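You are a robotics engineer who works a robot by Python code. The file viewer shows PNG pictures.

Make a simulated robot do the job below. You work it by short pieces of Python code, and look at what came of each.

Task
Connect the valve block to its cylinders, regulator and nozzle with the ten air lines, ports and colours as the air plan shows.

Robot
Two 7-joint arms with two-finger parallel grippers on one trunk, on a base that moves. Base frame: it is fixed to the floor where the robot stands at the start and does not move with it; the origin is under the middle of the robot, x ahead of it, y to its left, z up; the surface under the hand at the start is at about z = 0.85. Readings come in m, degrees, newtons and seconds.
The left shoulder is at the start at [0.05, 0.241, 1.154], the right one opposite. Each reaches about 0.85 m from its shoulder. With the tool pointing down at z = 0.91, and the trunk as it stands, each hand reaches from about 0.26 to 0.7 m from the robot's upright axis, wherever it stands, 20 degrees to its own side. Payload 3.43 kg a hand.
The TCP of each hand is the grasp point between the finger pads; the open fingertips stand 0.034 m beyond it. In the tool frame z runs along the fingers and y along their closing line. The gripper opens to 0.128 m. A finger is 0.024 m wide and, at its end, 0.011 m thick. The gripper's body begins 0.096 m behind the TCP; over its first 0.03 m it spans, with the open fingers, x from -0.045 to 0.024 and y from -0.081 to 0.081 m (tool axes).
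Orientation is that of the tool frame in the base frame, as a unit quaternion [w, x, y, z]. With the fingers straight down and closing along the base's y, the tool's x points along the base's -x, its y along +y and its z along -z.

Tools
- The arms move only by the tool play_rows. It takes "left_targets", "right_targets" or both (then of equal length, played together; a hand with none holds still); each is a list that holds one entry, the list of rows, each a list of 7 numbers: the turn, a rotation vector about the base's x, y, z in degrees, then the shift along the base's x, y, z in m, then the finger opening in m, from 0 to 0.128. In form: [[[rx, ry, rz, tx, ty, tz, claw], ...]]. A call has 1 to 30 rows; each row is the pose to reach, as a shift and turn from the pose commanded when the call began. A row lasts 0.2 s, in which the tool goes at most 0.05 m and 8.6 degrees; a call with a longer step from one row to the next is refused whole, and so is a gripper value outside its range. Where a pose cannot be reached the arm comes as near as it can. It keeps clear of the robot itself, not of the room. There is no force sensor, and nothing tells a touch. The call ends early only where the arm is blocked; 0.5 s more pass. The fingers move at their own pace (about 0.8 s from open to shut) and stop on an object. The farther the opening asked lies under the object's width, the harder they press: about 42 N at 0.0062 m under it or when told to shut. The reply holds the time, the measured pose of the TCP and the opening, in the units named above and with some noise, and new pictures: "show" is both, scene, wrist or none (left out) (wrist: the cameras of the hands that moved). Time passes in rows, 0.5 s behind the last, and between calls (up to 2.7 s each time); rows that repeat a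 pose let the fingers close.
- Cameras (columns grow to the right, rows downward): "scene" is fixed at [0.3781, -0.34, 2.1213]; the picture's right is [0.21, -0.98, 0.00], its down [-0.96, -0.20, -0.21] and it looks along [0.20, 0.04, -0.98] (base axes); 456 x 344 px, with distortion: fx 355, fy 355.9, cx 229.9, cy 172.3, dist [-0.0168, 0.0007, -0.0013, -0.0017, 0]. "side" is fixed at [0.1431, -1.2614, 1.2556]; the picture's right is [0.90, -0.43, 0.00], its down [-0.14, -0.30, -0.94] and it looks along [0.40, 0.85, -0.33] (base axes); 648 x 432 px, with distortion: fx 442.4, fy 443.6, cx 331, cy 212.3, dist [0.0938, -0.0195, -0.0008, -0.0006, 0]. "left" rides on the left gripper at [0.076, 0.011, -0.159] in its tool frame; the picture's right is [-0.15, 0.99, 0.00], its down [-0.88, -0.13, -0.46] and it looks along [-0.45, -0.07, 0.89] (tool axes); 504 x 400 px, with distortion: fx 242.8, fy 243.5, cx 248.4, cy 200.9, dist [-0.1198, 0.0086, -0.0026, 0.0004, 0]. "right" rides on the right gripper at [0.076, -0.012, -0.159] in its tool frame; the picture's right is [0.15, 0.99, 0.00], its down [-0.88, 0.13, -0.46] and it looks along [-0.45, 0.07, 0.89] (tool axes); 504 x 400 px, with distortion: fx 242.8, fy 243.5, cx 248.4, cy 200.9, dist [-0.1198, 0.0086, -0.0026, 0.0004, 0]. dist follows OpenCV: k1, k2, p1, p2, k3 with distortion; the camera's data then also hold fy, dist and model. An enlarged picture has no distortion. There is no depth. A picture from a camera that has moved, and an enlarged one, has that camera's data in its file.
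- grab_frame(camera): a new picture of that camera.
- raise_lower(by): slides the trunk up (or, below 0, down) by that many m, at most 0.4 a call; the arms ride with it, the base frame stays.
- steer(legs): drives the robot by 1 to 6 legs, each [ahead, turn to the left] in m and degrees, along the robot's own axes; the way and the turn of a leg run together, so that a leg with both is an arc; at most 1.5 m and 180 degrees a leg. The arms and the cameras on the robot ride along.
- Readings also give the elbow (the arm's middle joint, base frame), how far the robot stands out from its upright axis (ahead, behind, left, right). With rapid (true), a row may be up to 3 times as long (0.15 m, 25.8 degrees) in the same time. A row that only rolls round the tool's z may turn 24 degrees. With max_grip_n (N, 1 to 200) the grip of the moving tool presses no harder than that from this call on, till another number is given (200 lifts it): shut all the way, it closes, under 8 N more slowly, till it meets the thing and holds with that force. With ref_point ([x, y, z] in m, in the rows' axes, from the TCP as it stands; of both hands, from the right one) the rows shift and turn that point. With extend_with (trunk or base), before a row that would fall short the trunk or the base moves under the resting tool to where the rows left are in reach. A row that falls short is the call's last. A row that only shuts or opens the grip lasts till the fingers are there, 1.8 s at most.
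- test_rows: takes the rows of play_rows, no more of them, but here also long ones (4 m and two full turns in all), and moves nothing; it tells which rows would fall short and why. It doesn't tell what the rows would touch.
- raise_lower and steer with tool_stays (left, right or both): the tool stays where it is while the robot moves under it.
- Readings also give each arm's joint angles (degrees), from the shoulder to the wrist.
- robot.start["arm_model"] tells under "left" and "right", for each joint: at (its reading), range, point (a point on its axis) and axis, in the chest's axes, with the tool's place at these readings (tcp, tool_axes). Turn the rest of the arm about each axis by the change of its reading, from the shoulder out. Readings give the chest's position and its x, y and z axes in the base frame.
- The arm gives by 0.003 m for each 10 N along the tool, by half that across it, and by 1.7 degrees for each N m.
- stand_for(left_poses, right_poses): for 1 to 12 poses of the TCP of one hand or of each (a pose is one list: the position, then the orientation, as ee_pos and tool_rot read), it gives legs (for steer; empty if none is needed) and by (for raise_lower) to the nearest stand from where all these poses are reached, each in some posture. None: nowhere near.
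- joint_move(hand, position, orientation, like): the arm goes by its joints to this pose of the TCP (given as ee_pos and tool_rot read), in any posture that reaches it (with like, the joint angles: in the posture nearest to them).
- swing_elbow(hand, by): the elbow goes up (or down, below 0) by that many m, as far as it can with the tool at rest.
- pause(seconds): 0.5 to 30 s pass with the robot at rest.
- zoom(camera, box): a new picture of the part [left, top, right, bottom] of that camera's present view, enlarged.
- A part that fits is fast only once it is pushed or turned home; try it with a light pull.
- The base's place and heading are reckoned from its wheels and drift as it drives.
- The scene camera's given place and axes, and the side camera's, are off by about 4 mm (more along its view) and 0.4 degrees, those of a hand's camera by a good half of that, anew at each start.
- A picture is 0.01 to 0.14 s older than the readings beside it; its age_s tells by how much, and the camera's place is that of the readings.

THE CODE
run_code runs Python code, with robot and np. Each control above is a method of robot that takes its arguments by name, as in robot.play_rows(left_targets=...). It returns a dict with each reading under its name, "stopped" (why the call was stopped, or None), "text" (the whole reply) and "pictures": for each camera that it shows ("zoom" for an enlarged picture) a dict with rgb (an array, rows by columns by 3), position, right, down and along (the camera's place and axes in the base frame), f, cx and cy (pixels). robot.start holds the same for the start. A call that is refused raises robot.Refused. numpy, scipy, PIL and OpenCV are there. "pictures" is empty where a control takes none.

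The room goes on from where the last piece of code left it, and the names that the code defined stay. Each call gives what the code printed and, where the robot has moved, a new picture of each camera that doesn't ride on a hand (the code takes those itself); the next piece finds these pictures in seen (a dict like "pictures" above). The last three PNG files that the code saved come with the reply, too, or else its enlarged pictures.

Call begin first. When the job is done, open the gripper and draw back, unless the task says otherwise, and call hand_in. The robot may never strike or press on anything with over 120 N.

Request:
begin()

```text
The code runs in /workdir/runs/start0.
time: 0.0
left_ee_pos: [0.3721, 0.0192, 1.1824]
left_tool_rot: [0.0, 0.0, 1.0, -0.001]
left_gripper_width: 0.128
left_joint angles: [116.2, 12.2, -72.5, 86.2, 116.1, -112.7, 83.4]
left_elbow: [0.3228, 0.2867, 1.2947]
right_ee_pos: [0.2951, -0.3276, 1.1741]
right_tool_rot: [0.0, 0.0, 1.0, 0.001]
right_gripper_width: 0.1282
right_joint angles: [0.5, 121.0, 35.1, 114.3, -45.8, 104.1, -140.1]
right_elbow: [0.0659, -0.5005, 1.3224]
trunk travel left (down, up): [-0.325, 0.076]
robot x, y, heading: [0.003, 0.0001, 0.3]
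stands out: [0.417, 0.28, 0.352, 0.575]
chest position: [0.0, 0.0003, 1.1534]
chest axes: [[1.0, 0.0, 0.0], [0.0, 1.0, 0.0], [0.0, 0.0, 1.0]]
at 0 s; pictures: scene, side
```

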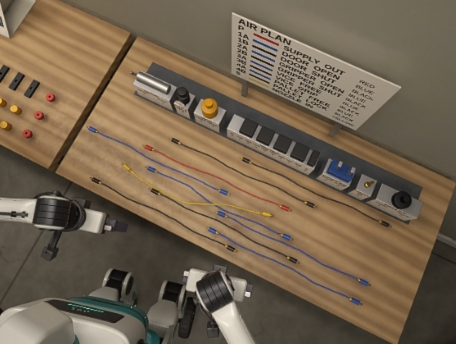

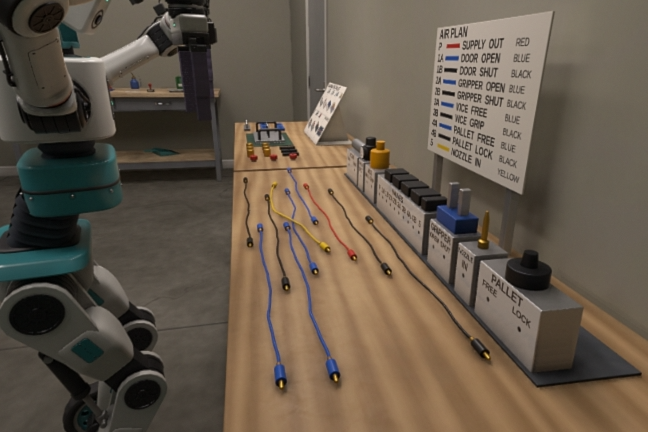

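```python
import cv2
from PIL import Image
print(robot.start.keys())
print(robot.start['arm_model'])
print(robot.start['text'])
def save(p,name):
    Image.fromarray(p['rgb'] if isinstance(p,dict) else p).save(name)
r=robot.zoom(camera='side',box=[420,0,580,200]); save(r['pictures']['zoom'],'a.png'); print(r['text'], r['pictures']['zoom']['rgb'].shape, r['pictures']['zoom'].keys())
r=robot.zoom(camera='side',box=[330,120,600,380]); save(r['pictures']['zoom'],'b.png')
r=robot.zoom(camera='scene',box=[60,50,440,330]); save(r['pictures']['zoom'],'c.png')
```

```text
dict_keys(['stopped', 'text', 'time', 'left_ee_pos', 'left_tool_rot', 'left_gripper_width', 'left_joint angles', 'left_elbow', 'right_ee_pos', 'right_tool_rot', 'right_gripper_width', 'right_joint angles', 'right_elbow', 'trunk travel left (down, up)', 'robot x, y, heading', 'stands out', 'chest position', 'chest axes', 'pictures', 'arm_model'])
{'left': {'at': [116.16, 12.16, -72.52, 86.16, 116.15, -112.7, 83.42], 'range': [[-66.0, 170.0], [-23.0, 147.0], [-147.0, 147.0], [2.0, 144.0], [-164.0, 164.0], [-115.0, 115.0], [-172.0, 172.0]], 'point': [[0.05, 0.1768, 0.0], [0.05, 0.2412, 0.0], [0.1316, 0.2607, 0.0401], [0.323, 0.2878, 0.1408], [0.3507, 0.2053, 0.1859], [0.3724, 0.0184, 0.2647], [0.3724, 0.0184, 0.2097]], 'axis': [[0.0, -1.0, 0.0], [-0.4408, 0.0, 0.8976], [-0.8774, -0.2107, -0.4309], [0.4773, -0.2936, -0.8283], [-0.1067, 0.9162, -0.3862], [-0.9933, -0.1154, 0.0006], [0.0005, 0.0003, 1.0]], 'slides': [False, False, False, False, False, False, False], 'tcp': [0.3723, 0.0183, 0.0287], 'tool_axes': [[-1.0, -0.0008, 0.0005], [-0.0008, 1.0, -0.0003], [-0.0005, -0.0003, -1.0]]}, 'right': {'at': [0.53, 120.99, 35.07, 114.33, -45.84, 104.08, -140.08], 'range': [[-66.0, 170.0], [-23.0, 147.0], [-147.0, 147.0],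 [2.0, 144.0], [-164.0, 164.0], [-115.0, 115.0], [-172.0, 172.0]], 'point': [[0.05, -0.1767, 0.0], [0.05, -0.2411, 0.0], [0.0496, -0.3209, 0.0479], [0.0648, -0.501, 0.1696], [0.1428, -0.4544, 0.2065], [0.2945, -0.3274, 0.2562], [0.2945, -0.3273, 0.2012]], 'axis': [[0.0, -1.0, 0.0], [-1.0, 0.0, -0.0092], [-0.0048, -0.8573, 0.5148], [-0.581, 0.4214, 0.6963], [0.7436, 0.6227, 0.2436], [-0.6422, 0.7665, 0.0007], [-0.0003, 0.0007, -1.0]], 'slides': [False, False, False, False, False, False, False], 'tcp': [0.2944, -0.3272, 0.0202], 'tool_axes': [[-1.0, -0.0007, 0.0003], [-0.0007, 1.0, 0.0007], [-0.0003, 0.0007, -1.0]]}}
time: 0.0
left_ee_pos: [0.3721, 0.0192, 1.1824]
left_tool_rot: [0.0, 0.0, 1.0, -0.001]
left_gripper_width: 0.128
left_joint angles: [116.2, 12.2, -72.5, 86.2, 116.1, -112.7, 83.4]
left_elbow: [0.3228, 0.2867, 1.2947]
right_ee_pos: [0.2951, -0.3276, 1.1741]
right_tool_rot: [0.0, 0.0, 1.0, 0.001]
right_gripper_width: 0.1282
right_joint angles: [0.5, 121.0, 35.1, 114.3, -45.8, 104.1, -140.1]
right_elbow: [0.0659, -0.5005, 1.3224]
trunk travel left (down, up): [-0.325, 0.076]
robot x, y, heading: [0.003, 0.0001, 0.3]
stands out: [0.417, 0.28, 0.352, 0.575]
chest position: [0.0, 0.0003, 1.1534]
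chest axes: [[1.0, 0.0, 0.0], [0.0, 1.0, 0.0], [0.0, 0.0, 1.0]]
2.24 times; it has an f, cx and cy of its own (436, 648, 3) dict_keys(['position', 'right', 'down', 'along', 'f', 'cx', 'cy', 'age_s', 'rgb'])
at 0 s; pictures: a.png, b.png, c.png
```

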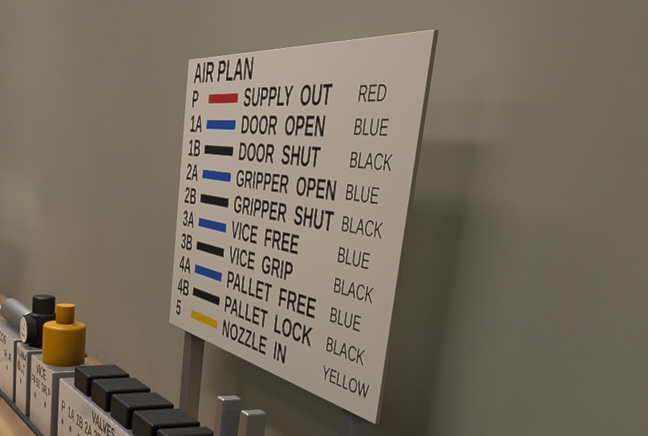

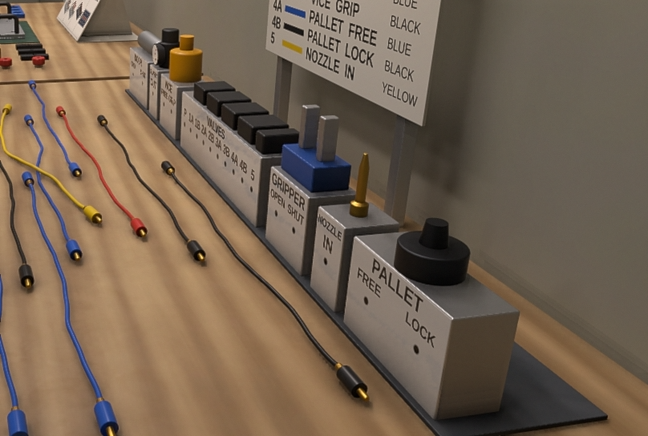

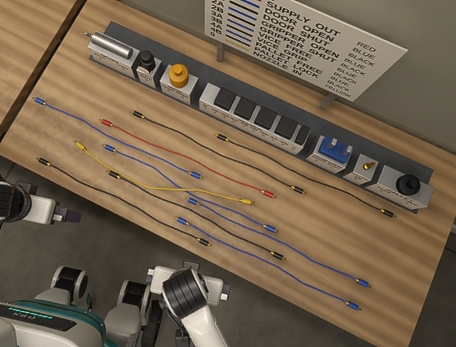

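```python
S=robot.start['pictures']
for k in S: print(k,{a:(b if a!='rgb' else b.shape) for a,b in S[k].items()})
def ray(p,u,v):
    f=p['f']; fy=p.get('fy',f)
    if 'dist' in p and p['dist'] is not None:
        K=np.array([[f,0,p['cx']],[0,fy,p['cy']],[0,0,1.]])
        x,y=cv2.undistortPointsIter(np.array([[[u,v]]],float),K,np.array(p['dist'],float),None,None,(cv2.TERM_CRITERIA_COUNT|cv2.TERM_CRITERIA_EPS,50,1e-9))[0,0]
    else:
        x,y=(u-p['cx'])/f,(v-p['cy'])/fy
    d=x*np.array(p['right'])+y*np.array(p['down'])+np.array(p['along'])
    return np.array(p['position'],float),d/np.linalg.norm(d)
def onz(p,u,v,z):
    o,d=ray(p,u,v); return o+d*(z-o[2])/d[2]
def proj(p,X):
    X=np.atleast_2d(np.array(X,float))-np.array(p['position'])
    c=np.stack([X@np.array(p['right']),X@np.array(p['down']),X@np.array(p['along'])],1)
    f=p['f']; fy=p.get('fy',f)
    K=np.array([[f,0,p['cx']],[0,fy,p['cy']],[0,0,1.]])
    D=np.array(p['dist'],float) if p.get('dist') is not None else np.zeros(5)
    return cv2.projectPoints(c,np.zeros(3),np.zeros(3),K,D)[0][:,0]
def tri(obs):
    A=np.zeros((3,3));b=np.zeros(3);R=[]
    for p,u,v in obs:
        o,d=ray(p,u,v);M=np.eye(3)-np.outer(d,d);A+=M;b+=M@o;R.append((o,M))
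    X=np.linalg.solve(A,b)
    return X,[float(np.linalg.norm(M@(X-o))) for o,M in R]
np.set_printoptions(precision=4,suppress=True,linewidth=160)
for nm,(u,v) in dict(edgeL=(57,175),edgeR=(393,340),backL=(137,37),backR=(455,193),doorL=(135,92),palletR=(413,223)).items():
    print(nm,onz(S['scene'],u,v,0.85))
print('blue1',tri([(S['scene'],357,302),(S['side'],281,376)]))
print('blue2',tri([(S['scene'],363,283),(S['side'],333,370)]))
print('black',tri([(S['scene'],384,224),(S['side'],480,348)]))
Z=[]
for i,b in enumerate([[70,100,222,215],[170,135,322,250],[260,190,412,305]]):
    r=robot.zoom(camera='scene',box=b); Z.append(r['pictures']['zoom']); save(Z[-1],f'z{i}.png')
```

```text
scene {'position': array([ 0.3781, -0.34  ,  2.1213]), 'right': array([ 0.2067, -0.9784,  0.    ]), 'down': array([-0.9574, -0.2023, -0.206 ]), 'along': array([ 0.2015,  0.0426, -0.9786]), 'f': 355.0, 'cx': 229.9, 'cy': 172.3, 'fy': 355.9, 'dist': array([-0.0168,  0.0007, -0.0013, -0.0017,  0.    ]), 'model': 'radial', 'age_s': 0.097, 'rgb': (344, 456, 3)}
right {'position': array([ 0.2179, -0.339 ,  1.3315]), 'right': array([-1.473e-01,  9.891e-01,  2.000e-04]), 'down': array([0.8805, 0.131 , 0.4558]), 'along': array([ 0.4507,  0.0673, -0.8901]), 'f': 242.8, 'cx': 248.4, 'cy': 200.9, 'fy': 243.5, 'dist': array([-0.1198,  0.0086, -0.0026,  0.0004,  0.    ]), 'model': 'radial', 'age_s': 0.018, 'rgb': (400, 504, 3)}
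left {'position': array([0.2958, 0.0294, 1.3412]), 'right': array([ 1.458e-01,  9.893e-01, -9.000e-04]), 'down': array([ 0.8811, -0.1294,  0.4549]), 'along': array([ 0.45  , -0.067 , -0.8905]), 'f': 242.8, 'cx': 248.4, 'cy': 200.9, 'fy': 243.5, 'dist': array([-0.1198,  0.0086, -0.0026,  0.0004,  0.    ]), 'model': 'radial', 'age_s': 0.025, 'rgb': (400, 504, 3)}
side {'position': array([ 0.1431, -1.2614,  1.2556]), 'right': array([ 0.9038, -0.4279,  0.    ]), 'down': array([-0.1429, -0.3018, -0.9426]), 'along': array([ 0.4034,  0.852 , -0.3339]), 'f': 442.4, 'cx': 331.0, 'cy': 212.3, 'fy': 443.6, 'dist': array([ 0.0938, -0.0195, -0.0008, -0.0006,  0.    ]), 'model': 'radial', 'age_s': 0.094, 'rgb': (432, 648, 3)}
edgeL [0.4988 0.3321 0.85  ]
edgeR [ 0.1907 -0.9406  0.85  ]
backL [1.1007 0.1906 0.85  ]
backR [ 0.7338 -1.105   0.85  ]
doorL [0.8721 0.137  0.85  ]
palletR [ 0.594  -0.9644  0.85  ]
blue1 (array([ 0.2886, -0.8004,  0.8603]), [0.0007495696516441606, 0.0007495696516441228])
blue2 (array([ 0.3554, -0.8142,  0.856 ]), [0.0021914443623245994, 0.0021914443623248796])
black (array([ 0.5691, -0.8603,  0.8559]), [0.0008664489440703958, 0.0008664489440704669])
at 0 s; pictures: z0.png, z1.png, z2.png
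```

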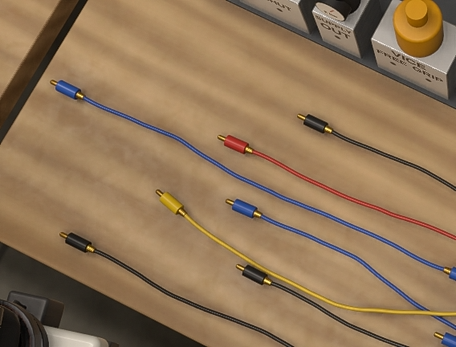

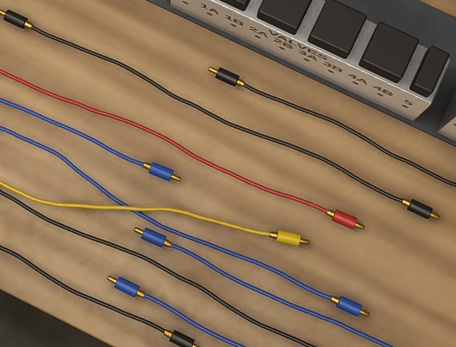

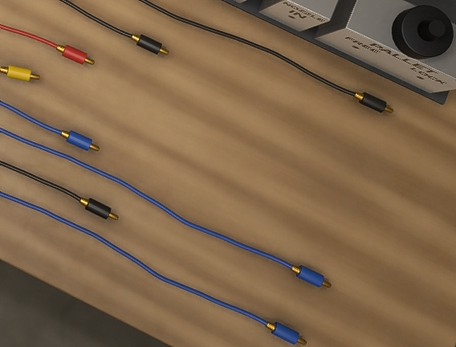

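```python
import time
r=robot.zoom(camera='side',box=[120,0,280,140]); save(r['pictures']['zoom'],'a.png')
save(np.hstack([S['left']['rgb'],S['right']['rgb']]),'b.png')
r=robot.zoom(camera='side',box=[0,100,330,432]); save(r['pictures']['zoom'],'c.png')
```

```text
at 0 s; pictures: a.png, b.png, c.png
```

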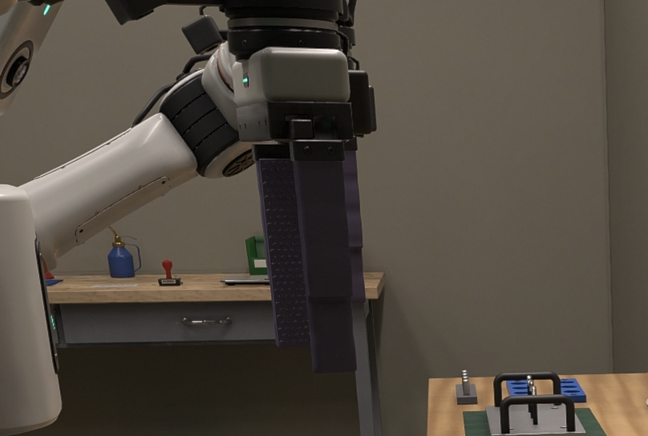

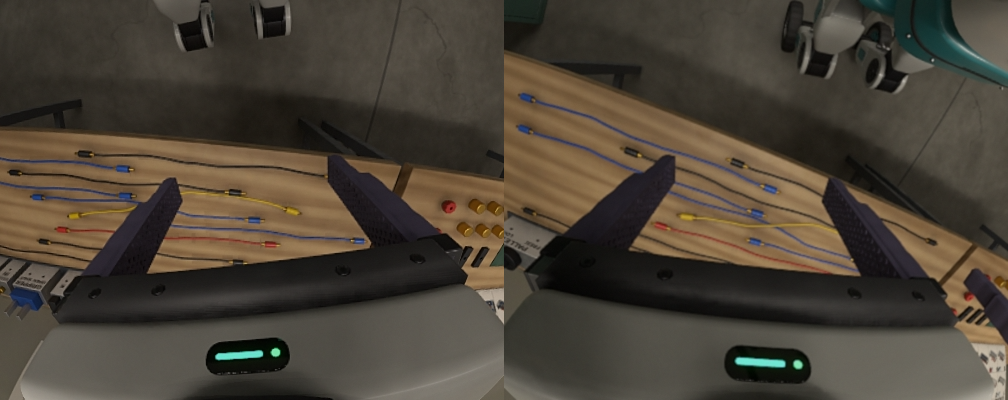

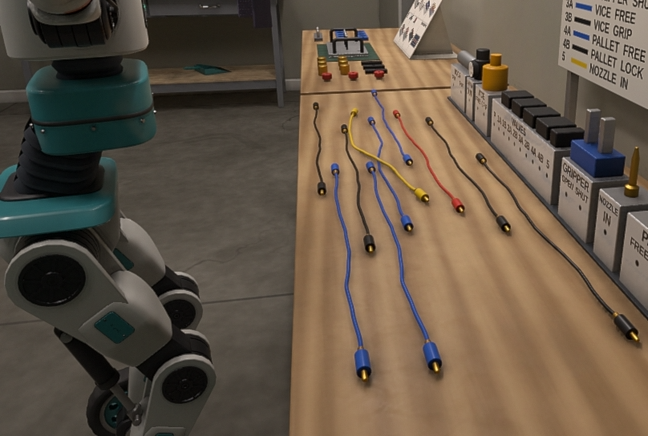

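```python
ZS=[];ZD=[]
for i,b in enumerate([[130,70,230,145],[220,110,320,185],[310,160,420,240]]):
    r=robot.zoom(camera='scene',box=b); ZS.append(r['pictures']['zoom'])
for i,b in enumerate([[340,130,430,220],[370,165,460,255],[420,190,600,370]]):
    r=robot.zoom(camera='side',box=b); ZD.append(r['pictures']['zoom'])
def up(im,k): return cv2.resize(im,None,fx=k,fy=k,interpolation=cv2.INTER_CUBIC)
print([z['rgb'].shape for z in ZS+ZD])
save(np.hstack([z['rgb'][:340,:456] for z in ZS]),'a.png')
save(np.hstack([z['rgb'][:430] for z in ZD]),'b.png')
```

```text
[(347, 456, 3), (347, 456, 3), (347, 456, 3), (436, 648, 3), (436, 648, 3), (436, 648, 3)]
at 0 s; pictures: a.png, b.png
```

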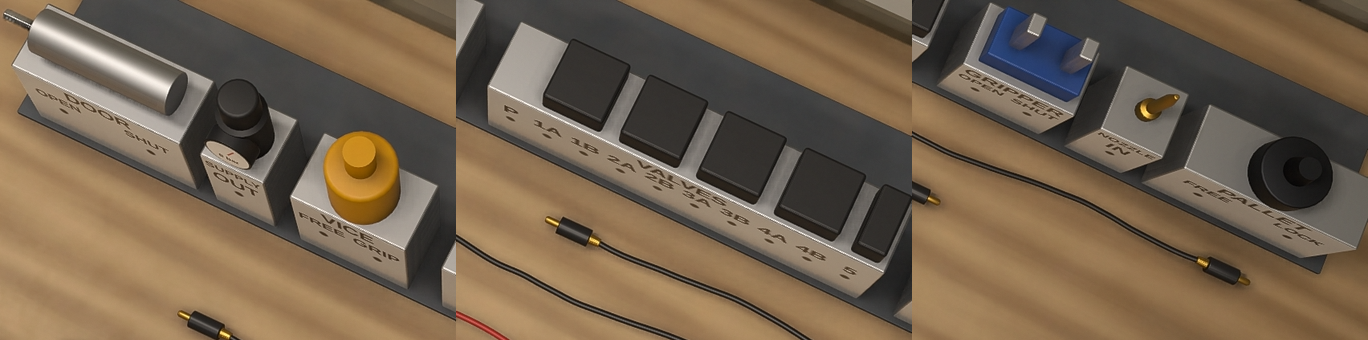

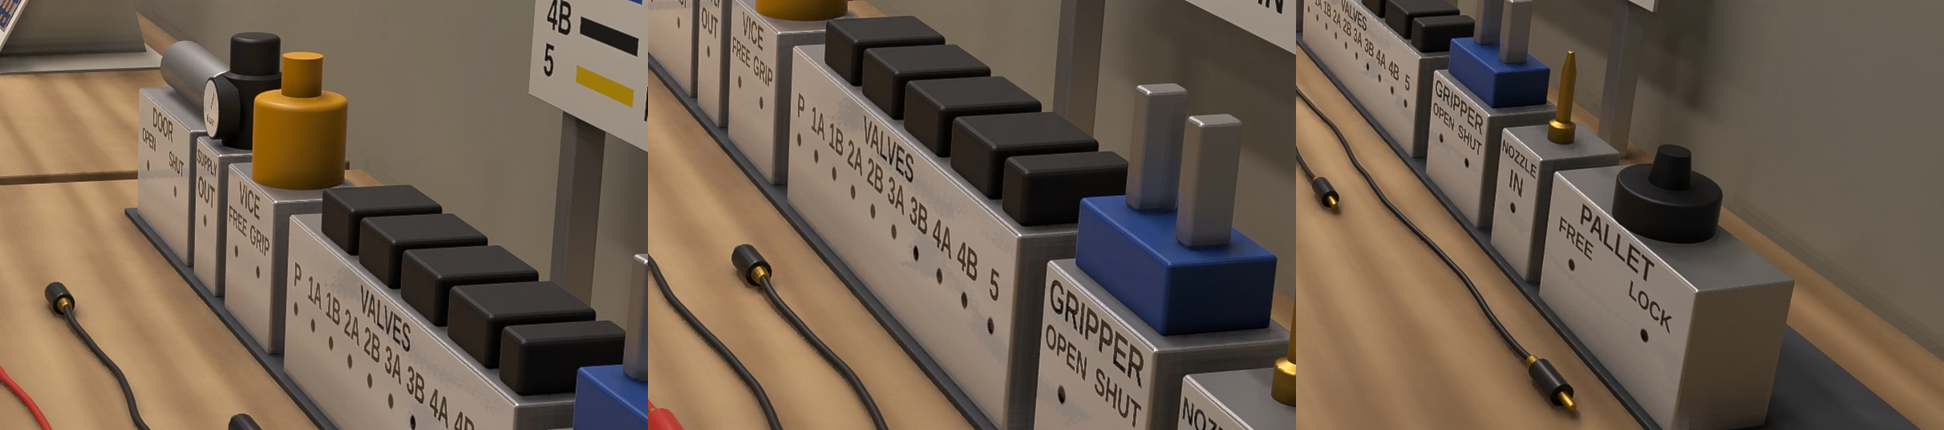

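```python
obs={'DO':((0,64,112),(0,148,164)),'DS':((0,151,153),(0,175,191)),'SUP':((0,238,194),(0,205,219)),'VF':((0,323,233),(0,236,252)),'VG':((0,377,259),(0,258,272)),
'P':((1,511-456,119),(0,296,311)),'1A':((1,547-456,136),(0,313,326)),'1B':((1,584-456,153),(0,331,343)),'2A':((1,620-456,171),(0,350,361)),'2B':((1,657-456,188),(0,369,380)),
'3A':((1,695-456,205),(1,893-648,231)),'3B':((1,732-456,223),(1,916-648,252)),'4A':((1,769-456,241),(1,939-648,276)),'4B':((1,808-456,259),(1,964-648,300)),'5':((1,846-456,277),(1,990-648,326)),
'GO':((2,972-912,89),(2,1440-1296,138)),'GS':((2,1022-912,112),(2,1466-1296,162)),'NOZ':((2,1112-912,154),(2,1513-1296,208)),'PF':((2,1196-912,196),(2,1571-1296,265)),'PL':((2,1288-912,237),(2,1644-1296,336))}
P0={}
for k,(a,b) in obs.items():
    X,e=tri([(ZS[a[0]],a[1],a[2]),(ZD[b[0]],b[1],b[2])]); P0[k]=X; print(k,X,np.round(e,4))
A=np.array(list(P0.values())); c=A.mean(0); u,s,vt=np.linalg.svd(A[:,:2]-c[:2]); t=vt[0]*np.sign(vt[0][1]); n=np.array([t[1],-t[0]])
print(n,t,np.degrees(np.arctan2(n[1],n[0])))
for k,X in P0.items(): print(k,round(X[:2]@n,4),round(X[:2]@t,4),round(X[2],4))
L={'b1':((92,130),(225,192)),'b2':((151,169),(289,238)),'b3':((220,212),(363,283)),'b4':((212,231),(357,302)),'k1':((175,141),(311,205)),'k2':((246,159),(384,224)),'k3':((95,180),(233,248)),'k4':((156,193),(293,259)),'r':((148,147),(286,208)),'y':((125,167),(267,214))}
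for k,(a,b) in L.items():
    a=onz(S['scene'],*a,0.857)[:2];b=onz(S['scene'],*b,0.857)[:2]
    print(k,np.array([a@n,a@t]),np.array([b@n,b@t]),np.linalg.norm(a-b).round(3))
for uv in [(57,175),(393,340)]:
    a=onz(S['scene'],*uv,0.85)[:2];print(a@n,a@t)
```

```text
DO [0.8516 0.0854 0.8966] [0.0018 0.0018]
DS [0.832  0.0078 0.8963] [0.0018 0.0018]
SUP [ 0.8124 -0.0693  0.897 ] [0.0014 0.0014]
VF [ 0.7943 -0.1429  0.8956] [0.002 0.002]
VG [ 0.782  -0.1901  0.8965] [0.0016 0.0016]
P [ 0.7628 -0.2657  0.8958] [0.0017 0.0017]
1A [ 0.7548 -0.2965  0.8968] [0.0015 0.0015]
1B [ 0.7469 -0.3278  0.8973] [0.0016 0.0016]
2A [ 0.7388 -0.3586  0.8975] [0.0011 0.0011]
2B [ 0.7308 -0.3895  0.8978] [0.0014 0.0014]
3A [ 0.723  -0.421   0.8981] [0.0018 0.0018]
3B [ 0.7151 -0.4521  0.8984] [0.0013 0.0013]
4A [ 0.7071 -0.4829  0.8979] [0.0012 0.0012]
4B [ 0.6988 -0.5148  0.8985] [0.0014 0.0014]
5 [ 0.6907 -0.546   0.8986] [0.0015 0.0015]
GO [ 0.6725 -0.6174  0.8975] [0.0008 0.0008]
GS [ 0.6619 -0.6626  0.8973] [0.0003 0.0003]
NOZ [ 0.6406 -0.7414  0.8998] [0.0012 0.0012]
PF [ 0.6209 -0.8165  0.899 ] [0. 0.]
PL [ 0.6015 -0.895   0.9001] [0.001 0.001]
[ 0.9689 -0.2476] [0.2476 0.9689] -14.335840659968907
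DO 0.8039 0.2936 0.8966
DS 0.8041 0.2136 0.8963
SUP 0.8043 0.134 0.897
VF 0.805 0.0582 0.8956
VG 0.8048 0.0095 0.8965
P 0.8049 -0.0686 0.8958
1A 0.8048 -0.1004 0.8968
1B 0.8049 -0.1327 0.8973
2A 0.8046 -0.1645 0.8975
2B 0.8045 -0.1964 0.8978
3A 0.8048 -0.2288 0.8981
3B 0.8048 -0.2609 0.8984
4A 0.8046 -0.2928 0.8979
4B 0.8045 -0.3258 0.8985
5 0.8044 -0.3579 0.8986
GO 0.8044 -0.4317 0.8975
GS 0.8054 -0.4781 0.8973
NOZ 0.8042 -0.5597 0.8998
PF 0.8038 -0.6374 0.899
PL 0.8044 -0.7182 0.9001
b1 [0.6055 0.4149] [ 0.6165 -0.1342] 0.549
b2 [0.5728 0.1453] [ 0.5701 -0.4082] 0.554
b3 [ 0.5444 -0.1502] [ 0.5437 -0.7002] 0.55
b4 [ 0.4724 -0.1548] [ 0.4771 -0.7052] 0.55
k1 [0.7051 0.1167] [ 0.7105 -0.4311] 0.548
k2 [ 0.7598 -0.149 ] [ 0.7633 -0.6919] 0.543
k3 [0.447  0.3078] [ 0.4525 -0.2469] 0.555
k4 [0.5034 0.0866] [ 0.5109 -0.4504] 0.537
r [0.6406 0.1953] [ 0.6612 -0.3551] 0.551
y [0.5372 0.234 ] [ 0.6119 -0.3032] 0.542
0.40107905683271444 0.44529199806985487
0.41767421746344624 -0.8640536300988485
at 0 s; pictures: none, as the robot has not moved
```

```python
r=robot.steer(legs=[[0,-90],[0.215,0],[0,75.4]])
print(r['text'])
```

```text
time: 8.8
left_ee_pos: [0.3631, -0.2978, 1.1826]
left_tool_rot: [0.0, 0.129, 0.992, 0.0]
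left_gripper_width: 0.128
left_joint angles: [116.1, 12.3, -72.5, 86.3, 116.1, -112.7, 83.5]
left_elbow: [0.3848, -0.0258, 1.2943]
right_ee_pos: [0.1998, -0.6123, 1.1732]
right_tool_rot: [0.0, 0.129, 0.992, 0.0]
right_gripper_width: 0.1282
right_joint angles: [0.5, 121.0, 35.1, 114.3, -45.9, 104.1, -140.1]
right_elbow: [-0.0675, -0.7217, 1.3231]
trunk travel left (down, up): [-0.325, 0.076]
robot x, y, heading: [-0.0008, -0.2175, -14.7]
stands out: [0.417, 0.28, 0.353, 0.575]
chest position: [-0.0002, -0.2195, 1.154]
chest axes: [[0.9663, -0.2575, 0.0001], [0.2575, 0.9663, 0.0002], [-0.0001, -0.0001, 1.0]]
at 9 s; pictures: scene, side
```

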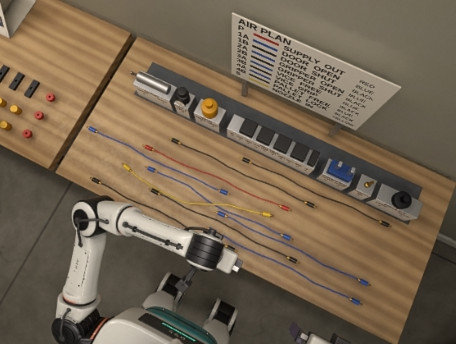

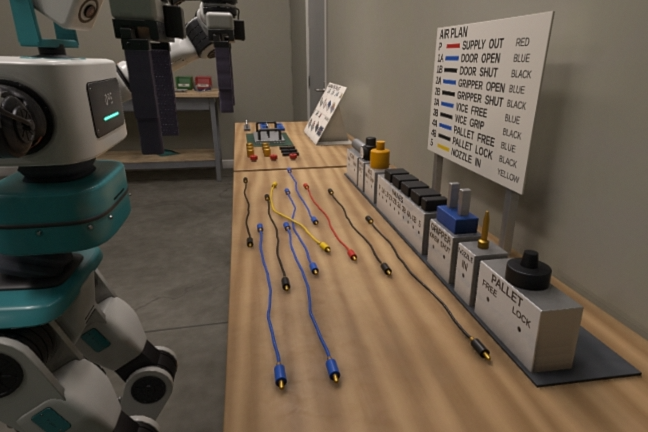

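```python
from scipy.spatial.transform import Rotation as Rot
from scipy.optimize import least_squares
AM=robot.start['arm_model']
def fk(h,q,full=False):
    m=AM[h]; R=np.eye(3); p=np.zeros(3); pts=[]; axs=[]
    for i in range(7):
        a=np.array(m['axis'][i]); a=a/np.linalg.norm(a); c=np.array(m['point'][i])
        pts.append(R@c+p); axs.append(R@a)
        Ri=Rot.from_rotvec(a*np.radians(q[i]-m['at'][i])).as_matrix()
        p=p+R@(c-Ri@c); R=R@Ri
    T=R@np.array(m['tcp'])+p; Rt=R@np.array(m['tool_axes']).T
    return (T,Rt,np.array(pts),np.array(axs)) if full else (T,Rt)
def ik(h,T,Rt,q0,it=150,w=0.05):
    rg=np.array(AM[h]['range']); mid=rg.mean(1); half=(rg[:,1]-rg[:,0])/2
    q=np.array(q0,float)
    for k in range(it):
        p,R,pts,axs=fk(h,q,True)
        e=np.r_[T-p,0.3*Rot.from_matrix(Rt@R.T).as_rotvec()]
        J=np.vstack([np.cross(axs,p-pts).T,0.3*axs.T])
        Ji=J.T@np.linalg.inv(J@J.T+1e-4*np.eye(6))
        dq=Ji@e
        if k<it-15: dq+= (np.eye(7)-Ji@J)@(-w*4*((q-mid)/half)**5)
        dq=np.degrees(dq); dq*=min(1,15/(np.abs(dq).max()+1e-9))
        q=np.clip(q+dq,rg[:,0]+1,rg[:,1]-1)
    return q,np.linalg.norm(e),np.min(np.minimum(q-rg[:,0],rg[:,1]-q))
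R0=np.array([[-1,0,0],[0,1,0],[0,0,-1.]]).T
def toolR(yaw,tilt):
    # yaw: heading of plug direction (deg); tilt: gripper leans back from plug direction
    return Rot.from_euler('z',yaw,degrees=True).as_matrix()@Rot.from_euler('y',-tilt,degrees=True).as_matrix()@R0
print(toolR(0,15))
rng=np.random.default_rng(0)
def allik(h,T,Rt,N=10):
    rg=np.array(AM[h]['range']); out=[]
    for i in range(N):
        q,e,m=ik(h,T,Rt,rng.uniform(rg[:,0],rg[:,1]),it=70)
        if e<1e-3 and not any(np.abs(q-o[0]).max()<25 for o in out): out.append((q,m))
    return sorted(out,key=lambda o:-o[1])
for h,T,yaw in [('right',[0.57,-0.2,0.925-1.2],0),('right',[0.42,-0.3,0.885-1.2],-90),('left',[0.57,0.2,0.925-1.2],0),('left',[0.42,0.3,0.885-1.2],90)]:
    print(h,T,yaw)
    for q,m in allik(h,np.array(T),toolR(yaw,18),14): print('  ',q.round(0),round(m),fk(h,q,True)[2][3])
```

```text
[[-0.9659  0.      0.2588]
 [ 0.      1.      0.    ]
 [-0.2588  0.     -0.9659]]
right [0.57, -0.2, -0.2749999999999999] 0
   [  85.   40.  -91.   92. -109.   75. -125.] 40 [ 0.2993 -0.4249 -0.0242]
right [0.42, -0.3, -0.31499999999999995] -90
   [  88.   51. -105.  110. -106.   91.  -28.] 24 [ 0.2602 -0.4695 -0.0122]
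   [ 82.  52. -97. 110.  71. -95. 150.] 20 [ 0.2554 -0.4719 -0.0327]
   [-62. 144.  35. 110. -88.  64. -25.] 3 [ 0.2869 -0.4123  0.1054]
left [0.57, 0.2, -0.2749999999999999] 0
   [ 86.  40. -93.  92.  72. -74.  55.] 41 [ 0.2999  0.4248 -0.0194]
left [0.42, 0.3, -0.31499999999999995] 90
   [  89.   51. -106.  110. -105.   90.  -28.] 25 [ 0.2611  0.4689 -0.0089]
   [ 77.  52. -91. 110.  69. -98. 149.] 17 [ 0.2518  0.4725 -0.0479]
   [-63. 144.  36. 110.  92. -65. 155.] 3 [0.2865 0.4141 0.1033]
at 9 s; pictures: none, as the robot has not moved
```

```python
LP={}
for k,(a,b) in L.items():
    a=onz(S['scene'],*a,0.857)[:2];b=onz(S['scene'],*b,0.857)[:2]
    LP[k]=(np.array([a@n,a@t]),np.array([b@n,b@t]))
PT={k:X[:2]@t for k,X in P0.items()}
qn=[85,40,-91,92,-109,75,-125]; qp=[88,51,-105,110,-106,91,-28]
for bn,tilt,cz in [(0.18,15,1.2),(0.21,15,1.2),(0.21,20,1.2)]:
    print('--',bn,tilt,cz)
    bt=-0.211; s=''
    for k in ['DO','DS','SUP','VG','P','2A','2B','4A','4B','5']:
        Rt=toolR(0,tilt);T=np.array([0.805-0.012-bn,PT[k]-bt,0.898-cz])-0.028*Rt[:,2]
        q,e,m=ik('left',T,Rt,qn,60); s+=f'{k}:{e*1000:.0f}/{m:.0f} '
    print('L',s);s=''
    for k in ['P','1A','3B','GO','NOZ','PF','PL']:
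        Rt=toolR(0,tilt);T=np.array([0.805-0.012-bn,PT[k]-bt,0.898-cz])-0.028*Rt[:,2]
        q,e,m=ik('right',T,Rt,qn,60); s+=f'{k}:{e*1000:.0f}/{m:.0f} '
    print('R',s)
    for h,i,yaw in [('left',0,90),('right',1,-90)]:
        s=''
        for k in LP:
            Rt=toolR(yaw,tilt);T=np.array([LP[k][i][0]-bn,LP[k][i][1]-bt,0.857-cz])-0.028*Rt[:,2]
            q,e,m=ik(h,T,Rt,qp,60); s+=f'{k}:{e*1000:.0f}/{m:.0f} '
        print(h,s)
```

```text
-- 0.18 15 1.2
L DO:50/1 DS:0/7 SUP:0/20 VG:0/37 P:0/42 2A:0/34 2B:0/28 4A:0/8 4B:61/1 5:190/1 
R P:181/1 1A:43/1 3B:0/34 GO:0/37 NOZ:0/20 PF:0/7 PL:53/1 
left b1:0/37 b2:0/25 b3:0/30 b4:0/29 k1:0/29 k2:0/16 k3:0/18 k4:0/13 r:0/28 y:0/26 
right b1:0/6 b2:0/27 b3:0/31 b4:0/20 k1:0/28 k2:0/34 k3:0/25 k4:0/16 r:0/28 y:0/29 
-- 0.21 15 1.2
L DO:27/1 DS:0/11 SUP:0/24 VG:0/42 P:0/42 2A:0/37 2B:0/32 4A:0/13 4B:0/5 5:69/1 
R P:53/1 1A:0/6 3B:0/38 GO:0/42 NOZ:0/24 PF:0/11 PL:30/1 
left b1:0/38 b2:0/21 b3:0/30 b4:0/24 k1:0/28 k2:0/22 k3:0/14 k4:0/7 r:0/27 y:0/20 
right b1:0/8 b2:0/24 b3:0/26 b4:0/15 k1:0/28 k2:0/33 k3:0/23 k4:0/10 r:0/28 y:0/29 
-- 0.21 20 1.2
L DO:13/1 DS:0/14 SUP:0/28 VG:0/45 P:0/44 2A:0/39 2B:0/33 4A:0/16 4B:0/8 5:12/1 
R P:0/1 1A:0/9 3B:0/40 GO:0/45 NOZ:0/28 PF:0/14 PL:15/1 
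left b1:0/37 b2:0/21 b3:0/28 b4:0/24 k1:0/26 k2:0/17 k3:0/11 k4:0/7 r:0/25 y:0/18 
right b1:0/3 b2:0/25 b3:0/24 b4:0/13 k1:0/26 k2:0/32 k3:0/19 k4:0/12 r:0/26 y:0/27
at 9 s; pictures: none, as the robot has not moved
```

```python
LAST={}
CMD={}
CLAW={'left':0.128,'right':0.128}
def q2R(q): return Rot.from_quat([q[1],q[2],q[3],q[0]]).as_matrix()
def R2q(R):
    x=Rot.from_matrix(R).as_quat(); return [float(x[3]),float(x[0]),float(x[1]),float(x[2])]
def upd(r):
    for k,v in r.items():
        if k not in('pictures','text'): LAST[k]=v
    if r.get('stopped'): print('STOPPED',r['stopped'])
    return r
def meas(h): return np.array(LAST[h+'_ee_pos'],float),q2R(LAST[h+'_tool_rot'])
def sync(hs=('left','right')):
    for h in hs: CMD[h]=meas(h)
r=upd(robot.steer(legs=[[0.135,0]])); print(r['text'])
r=upd(robot.raise_lower(by=0.045)); print(r['text'])
print(r['left_tool_rot'],r['left_ee_pos'])
r=robot.grab_frame(camera='left'); print(r.keys(), r['text'])
r=robot.zoom(camera='side',box=[0,100,330,432]); save(r['pictures']['zoom'],'c.png')
```

```text
time: 10.3
left_ee_pos: [0.4944, -0.3298, 1.1828]
left_tool_rot: [-0.001, 0.13, 0.991, 0.0]
left_gripper_width: 0.128
left_joint angles: [116.1, 12.2, -72.5, 86.3, 116.1, -112.7, 83.5]
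left_elbow: [0.5172, -0.0586, 1.2919]
right_ee_pos: [0.3297, -0.6463, 1.1733]
right_tool_rot: [0.0, 0.13, 0.991, 0.0]
right_gripper_width: 0.1282
right_joint angles: [0.5, 121.0, 35.1, 114.3, -45.9, 104.1, -140.1]
right_elbow: [0.063, -0.7526, 1.323]
trunk travel left (down, up): [-0.325, 0.076]
robot x, y, heading: [0.1313, -0.2535, -14.9]
stands out: [0.418, 0.28, 0.353, 0.575]
chest position: [0.1308, -0.2539, 1.1542]
chest axes: [[0.966, -0.2586, -0.0005], [0.2586, 0.966, 0.0], [0.0005, -0.0002, 1.0]]
time: 11.5
left_ee_pos: [0.4944, -0.331, 1.2259]
left_tool_rot: [-0.001, 0.129, 0.992, 0.0]
left_gripper_width: 0.128
left_joint angles: [116.2, 12.1, -72.2, 85.9, 116.2, -113.1, 83.4]
left_elbow: [0.5137, -0.0604, 1.3357]
right_ee_pos: [0.3292, -0.6457, 1.2184]
right_tool_rot: [0.0, 0.13, 0.991, 0.001]
right_gripper_width: 0.1282
right_joint angles: [0.4, 121.2, 35.3, 113.8, -45.7, 104.4, -140.3]
right_elbow: [0.0615, -0.7573, 1.3692]
trunk travel left (down, up): [-0.37, 0.031]
robot x, y, heading: [0.1324, -0.2524, -15.3]
stands out: [0.418, 0.28, 0.352, 0.574]
chest position: [0.1302, -0.2544, 1.1971]
chest axes: [[0.966, -0.2587, -0.0002], [0.2587, 0.966, 0.0001], [0.0002, -0.0001, 1.0]]
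[-0.001, 0.129, 0.992, 0.0] [0.4944, -0.331, 1.2259]
dict_keys(['stopped', 'text', 'taken', 'pictures']) taken
at 11 s; pictures: scene, side, c.png
```

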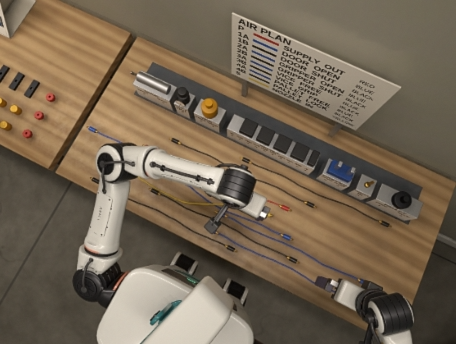

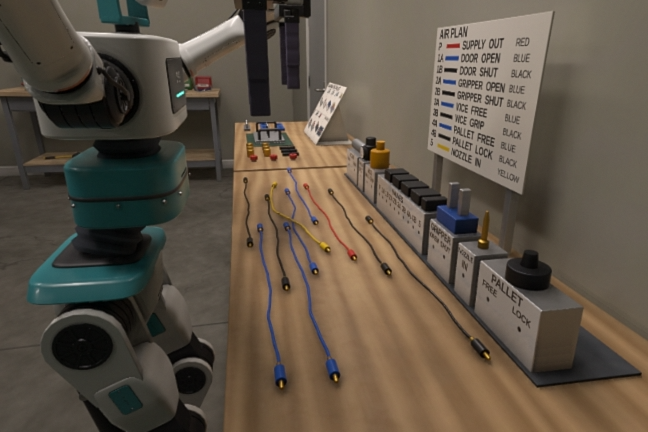

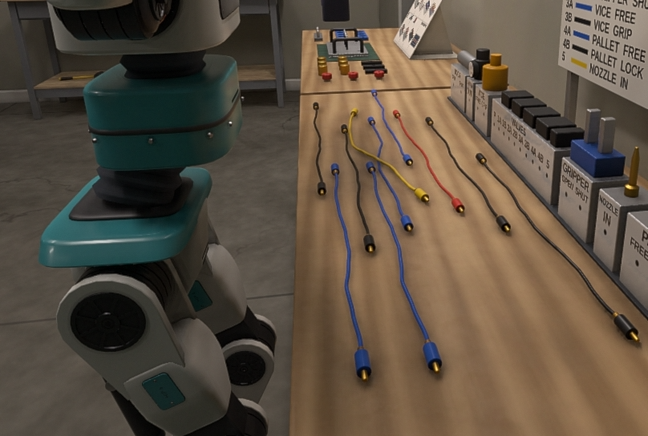

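```python
TH=-14.336
def Wm(): return Rot.from_euler('z',TH,degrees=True).as_matrix()
def w2b(p): return Wm()@np.array(p,float)
def b2w(p): return Wm().T@np.array(p,float)
def RW(yaw,tilt): return toolR(yaw+TH,tilt)
def chest():
    return np.array(LAST['chest position']),np.array(LAST['chest axes']).T
def ikb(h,T,R,q0=None,it=80):
    c,C=chest()
    return ik(h,C.T@(T-c),C.T@R,LAST[h+'_joint angles'] if q0 is None else q0,it)
for h,tt in [('right',-0.45),('left',0.03)]:
    T=w2b([0.64,tt,1.10]);R=RW(0,18)
    q,e,m=ikb(h,T,R,qn); print(q,e,m)
    try:
        r=upd(robot.joint_move(hand=h,position=T.tolist(),orientation=R2q(R),like=q.tolist())); print(r['text'])
    except robot.Refused as ex: print('refused',ex)
pl=robot.grab_frame(camera='left')['pictures']['left'];pr=robot.grab_frame(camera='right')['pictures']['right']
save(np.hstack([pl['rgb'][::-1,::-1],pr['rgb'][::-1,::-1]]),'a.png')
```

```text
[ 114.5144   55.313   -94.1068  116.6481  -86.0456   89.2751 -119.4306] 2.804158630263069e-16 25.72485687392846
time: 15.7
left_ee_pos: [0.4941, -0.3309, 1.2264]
left_tool_rot: [0.0, 0.129, 0.992, 0.0]
left_gripper_width: 0.128
left_joint angles: [115.7, 12.2, -72.1, 86.4, 115.8, -112.9, 83.7]
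left_elbow: [0.518, -0.0583, 1.3383]
right_ee_pos: [0.511, -0.5955, 1.0997]
right_tool_rot: [0.153, 0.123, 0.98, -0.021]
right_gripper_width: 0.1282
right_joint angles: [111.6, 55.3, -91.1, 116.4, -87.2, 90.8, -119.5]
right_elbow: [0.2276, -0.7807, 1.2697]
trunk travel left (down, up): [-0.37, 0.031]
robot x, y, heading: [0.1323, -0.2524, -15.3]
stands out: [0.477, 0.28, 0.353, 0.545]
chest position: [0.1304, -0.2531, 1.1991]
chest axes: [[0.966, -0.2587, 0.0], [0.2587, 0.966, -0.0001], [0.0, 0.0001, 1.0]]
[ 114.074    58.5341  -93.5285  117.9974  -86.5381   90.1539 -120.0188] 2.722904876656257e-16 24.846143615610785
time: 21.5
left_ee_pos: [0.6284, -0.1298, 1.1011]
left_tool_rot: [0.154, 0.126, 0.98, -0.019]
left_gripper_width: 0.128
left_joint angles: [112.6, 58.6, -91.4, 117.4, -86.6, 91.4, -120.8]
left_elbow: [0.4632, 0.1702, 1.2631]
right_ee_pos: [0.5108, -0.5954, 1.0997]
right_tool_rot: [0.154, 0.123, 0.98, -0.02]
right_gripper_width: 0.1282
right_joint angles: [111.9, 55.2, -90.8, 116.2, -86.8, 91.1, -119.6]
right_elbow: [0.2268, -0.7802, 1.2681]
trunk travel left (down, up): [-0.37, 0.031]
robot x, y, heading: [0.1323, -0.2524, -15.3]
stands out: [0.477, 0.28, 0.556, 0.545]
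chest position: [0.1293, -0.2541, 1.1953]
chest axes: [[0.966, -0.2587, 0.0], [0.2587, 0.966, 0.0], [0.0, 0.0, 1.0]]
at 21 s; pictures: scene, side, a.png
```

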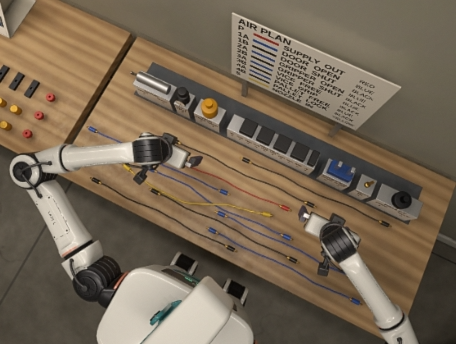

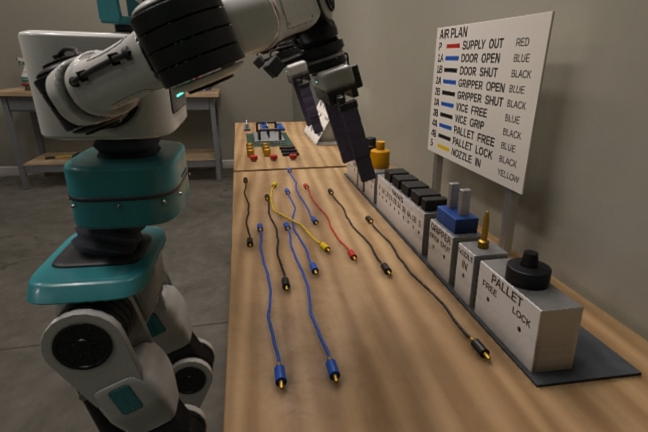

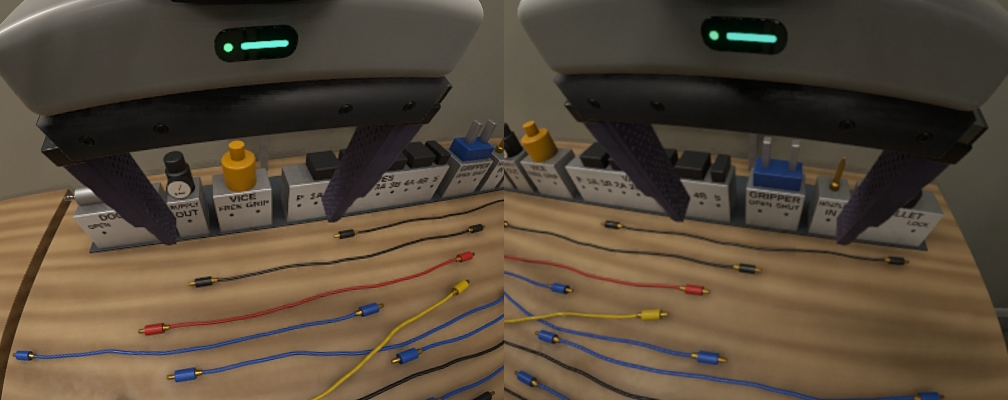

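```python
CAMOFF={'left':np.array([0.076,0.011,-0.159]),'right':np.array([0.076,-0.012,-0.159])}
def play(rows,**kw):
    a={h+'_targets':[[list(map(float,x)) for x in v]] for h,v in rows.items()}
    return upd(robot.play_rows(**a,**kw))
def path_rows(h,wps,N):
    pass
def goto(left=None,right=None,step=0.035,astep=6.5,hold=0,nmin=1,**kw):
    # each target: (T,R,claw); None entries keep the commanded value
    tg={h:v for h,v in (('left',left),('right',right)) if v is not None}
    N=nmin; seg={}
    for h,(T,R,c) in tg.items():
        T0,R0_=CMD[h]; T=T0 if T is None else np.array(T,float); R=R0_ if R is None else R; c=CLAW[h] if c is None else c
        rv=Rot.from_matrix(R@R0_.T).as_rotvec(degrees=True)
        seg[h]=(T0,R0_,T-T0,rv,c)
        N=max(N,int(np.ceil(np.linalg.norm(T-T0)/step)),int(np.ceil(np.linalg.norm(rv)/astep)))
    fr=[(i+1)/N for i in range(N)]+[1.0]*hold
    f0=0
    while fr:
        ch,fr=fr[:30],fr[30:]
        rows={h:[np.r_[s[3]*(f-f0),s[2]*(f-f0),s[4]] for f in ch] for h,s in seg.items()}
        r=play(rows,**kw); f0=ch[-1]
        for h,s in seg.items():
            CMD[h]=(s[0]+s[2]*f0,Rot.from_rotvec(s[3]*f0,degrees=True).as_matrix()@s[1]); CLAW[h]=s[4]
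        if r.get('stopped'):
            print(r['text']); sync(list(seg)); raise RuntimeError('stopped')
    return r
def err(h):
    T,R=meas(h); return b2w(T-CMD[h][0])*1000, b2w(Rot.from_matrix(R@CMD[h][1].T).as_rotvec(degrees=True))
def grab(c): return robot.grab_frame(camera=c)['pictures'][c]
def zoomat(c,u,v,half):
    W,H={'scene':(456,344),'side':(648,432)}.get(c,(504,400))
    hu=half;hv=half*H/W
    u=min(max(u,hu),W-hu);v=min(max(v,hv),H-hv)
    return robot.zoom(camera=c,box=[int(round(u-hu)),int(round(v-hv)),int(round(u+hu)),int(round(v+hv))])['pictures']['zoom']
sync()
Ps=[grab('left') for i in range(6)]
for p in Ps: print(p['position'],p['along'],p['right'],p['age_s'])
z=zoomat('left',270,190,42); print({k:v for k,v in z.items() if k!='rgb'},z['rgb'].shape)
z2=zoomat('left',330,165,42)
save(np.hstack([z['rgb'][::-1,::-1],z2['rgb'][::-1,::-1]]),'a.png')
for i in range(5):
    r=upd(robot.pause(seconds=0.5)); print(r['left_ee_pos'],r['left_tool_rot'],r['right_ee_pos'],r['chest position'],r['robot x, y, heading'],grab('left')['position'])
```

```text
[ 0.5141 -0.0882  1.2273] [ 0.6638 -0.2402 -0.7083] [0.383  0.9226 0.0461] 0.029
[ 0.5141 -0.0882  1.2273] [ 0.6638 -0.2402 -0.7083] [0.383  0.9226 0.0461] 0.029
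[ 0.5141 -0.0882  1.2273] [ 0.6638 -0.2402 -0.7083] [0.383  0.9226 0.0461] 0.029
[ 0.5141 -0.0882  1.2273] [ 0.6638 -0.2402 -0.7083] [0.383  0.9226 0.0461] 0.029
[ 0.5141 -0.0882  1.2273] [ 0.6638 -0.2402 -0.7083] [0.383  0.9226 0.0461] 0.029
[ 0.5141 -0.0882  1.2273] [ 0.6638 -0.2402 -0.7083] [0.383  0.9226 0.0461] 0.029
{'position': array([ 0.5141, -0.0882,  1.2273]), 'right': array([0.383 , 0.9226, 0.0461]), 'down': array([ 0.6424, -0.3018,  0.7044]), 'along': array([ 0.6638, -0.2402, -0.7083]), 'f': 1443.5, 'cx': 122.1, 'cy': 263.0, 'age_s': 0.029} (396, 504, 3)
[0.6283, -0.1301, 1.1011] [0.154, 0.125, 0.98, -0.02] [0.5107, -0.5954, 1.0997] [0.1293, -0.254, 1.1953] [0.1323, -0.2524, -15.3] [ 0.5139 -0.0886  1.2273]
[0.6282, -0.1302, 1.1011] [0.154, 0.125, 0.98, -0.02] [0.5107, -0.5954, 1.0997] [0.1292, -0.254, 1.1953] [0.1323, -0.2524, -15.3] [ 0.5138 -0.0886  1.2273]
[0.6282, -0.1302, 1.1011] [0.154, 0.125, 0.98, -0.02] [0.5107, -0.5954, 1.0997] [0.1292, -0.254, 1.1953] [0.1323, -0.2524, -15.3] [ 0.5138 -0.0886  1.2272]
[0.6283, -0.1302, 1.1011] [0.154, 0.125, 0.98, -0.02] [0.5107, -0.5954, 1.0997] [0.1292, -0.254, 1.1953] [0.1323, -0.2524, -15.3] [ 0.5138 -0.0886  1.2272]
[0.6283, -0.1301, 1.1011] [0.154, 0.125, 0.98, -0.02] [0.5107, -0.5954, 1.0997] [0.1292, -0.254, 1.1953] [0.1323, -0.2524, -15.3] [ 0.5138 -0.0886  1.2272]
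at 24 s; pictures: scene, side, a.png
```

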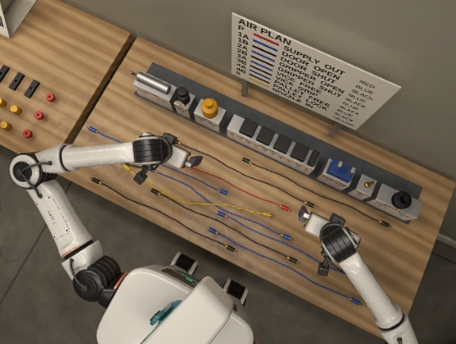

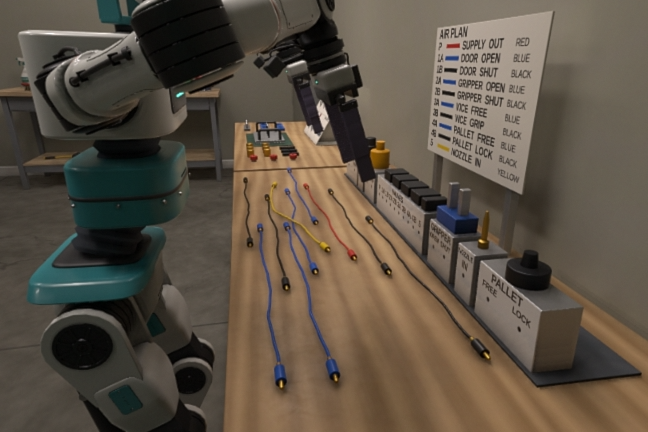

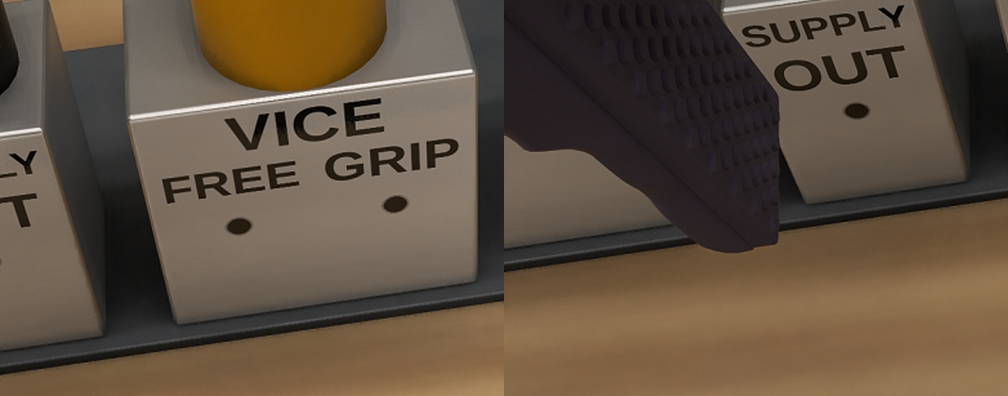

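```python
HOLE={k:v.copy() for k,v in P0.items()}
def find_hole(z,X,rad=0.0033,maxd=0.012):
    im=z['rgb'].astype(np.float32).mean(2); im=cv2.GaussianBlur(im,(0,0),1.0)
    uv=proj(z,X)[0]
    ring=np.array([X+rad*(np.cos(a)*w2b([0,1,0])+np.sin(a)*np.array([0,0,1.])) for a in np.linspace(0,2*np.pi,24,endpoint=False)])
    ru=proj(z,ring).astype(np.float32); Aexp=cv2.contourArea(ru); sc=np.linalg.norm(ru-uv,axis=1).max()/rad
    ks=int(sc*rad*3)|1
    bg=cv2.morphologyEx(im,cv2.MORPH_CLOSE,cv2.getStructuringElement(cv2.MORPH_ELLIPSE,(ks,ks)))
    m=((im<0.62*bg)&(bg>50)).astype(np.uint8)
    nl,lab,st,ce=cv2.connectedComponentsWithStats(m)
    best=None
    for i in range(1,nl):
        a=st[i,4]
        if not 0.55*Aexp<a<1.6*Aexp: continue
        ys,xs=np.nonzero(lab==i); C=np.cov(xs,ys); fill=a/(4*np.pi*np.sqrt(max(np.linalg.det(C),1e-6)))
        Ce=np.cov(ru.T)/2*(23/24)
        if fill<0.975 or np.linalg.norm(C/np.trace(C)-Ce/np.trace(Ce))>0.12: continue
        d=np.linalg.norm(ce[i]-uv)/sc
        if d<maxd and (best is None or d<best[1]): best=(ce[i].copy(),d,a/Aexp)
    return best
def light(z): return {k:v for k,v in z.items() if k!='rgb'}
def see_holes(c,names=None,maxd=0.012):
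    p=grab(c); out=[]; H,W=p['rgb'].shape[:2]
    for k in (names or HOLE):
        X=HOLE[k]; d=X-p['position']
        if d@p['along']<0.6*np.linalg.norm(d): continue
        u,v=proj(p,X)[0]
        if not(15<u<W-15 and 15<v<H-15): continue
        if c in('left','right') and v>262: continue
        z=zoomat(c,u,v,{'left':42,'right':42,'side':54,'scene':38}[c]); b=find_hole(z,X,maxd=maxd)
        if b is not None: out.append((c,k,light(z),b[0],b[1],b[2]))
    return out
t0=time.time()
for c in ['left','right']:
    o=see_holes(c); print([(a[1],round(a[4]*1000,1),round(a[5],2)) for a in o])
print(time.time()-t0)
```

```text
[('DO', np.float64(7.3), np.float64(1.31)), ('SUP', np.float64(8.1), np.float64(1.29)), ('VF', np.float64(8.8), np.float64(1.32)), ('VG', np.float64(8.7), np.float64(1.32)), ('P', np.float64(9.6), np.float64(1.3)), ('1A', np.float64(9.2), np.float64(1.31)), ('3A', np.float64(9.3), np.float64(1.34)), ('3B', np.float64(9.2), np.float64(1.33)), ('4A', np.float64(9.5), np.float64(1.35)), ('4B', np.float64(10.1), np.float64(1.26)), ('5', np.float64(10.4), np.float64(1.29)), ('GO', np.float64(9.3), np.float64(1.37)), ('GS', np.float64(7.9), np.float64(1.27))]
[('VF', np.float64(7.4), np.float64(1.18)), ('VG', np.float64(7.4), np.float64(1.2)), ('P', np.float64(7.4), np.float64(1.23)), ('1A', np.float64(7.4), np.float64(1.25)), ('1B', np.float64(7.2), np.float64(1.25)), ('2A', np.float64(7.6), np.float64(1.27)), ('2B', np.float64(7.6), np.float64(1.34)), ('4B', np.float64(7.2), np.float64(1.31)), ('5', np.float64(7.4), np.float64(1.33)), ('GO', np.float64(9.2), np.float64(1.31)), ('GS', np.float64(9.3), np.float64(1.34)), ('NOZ', np.float64(7.3), np.float64(1.29)), ('PL', np.float64(6.7), np.float64(1.28))]
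21.226980686187744
at 24 s; pictures: 080_zoom.png, 081_zoom.png, 082_zoom.png
```

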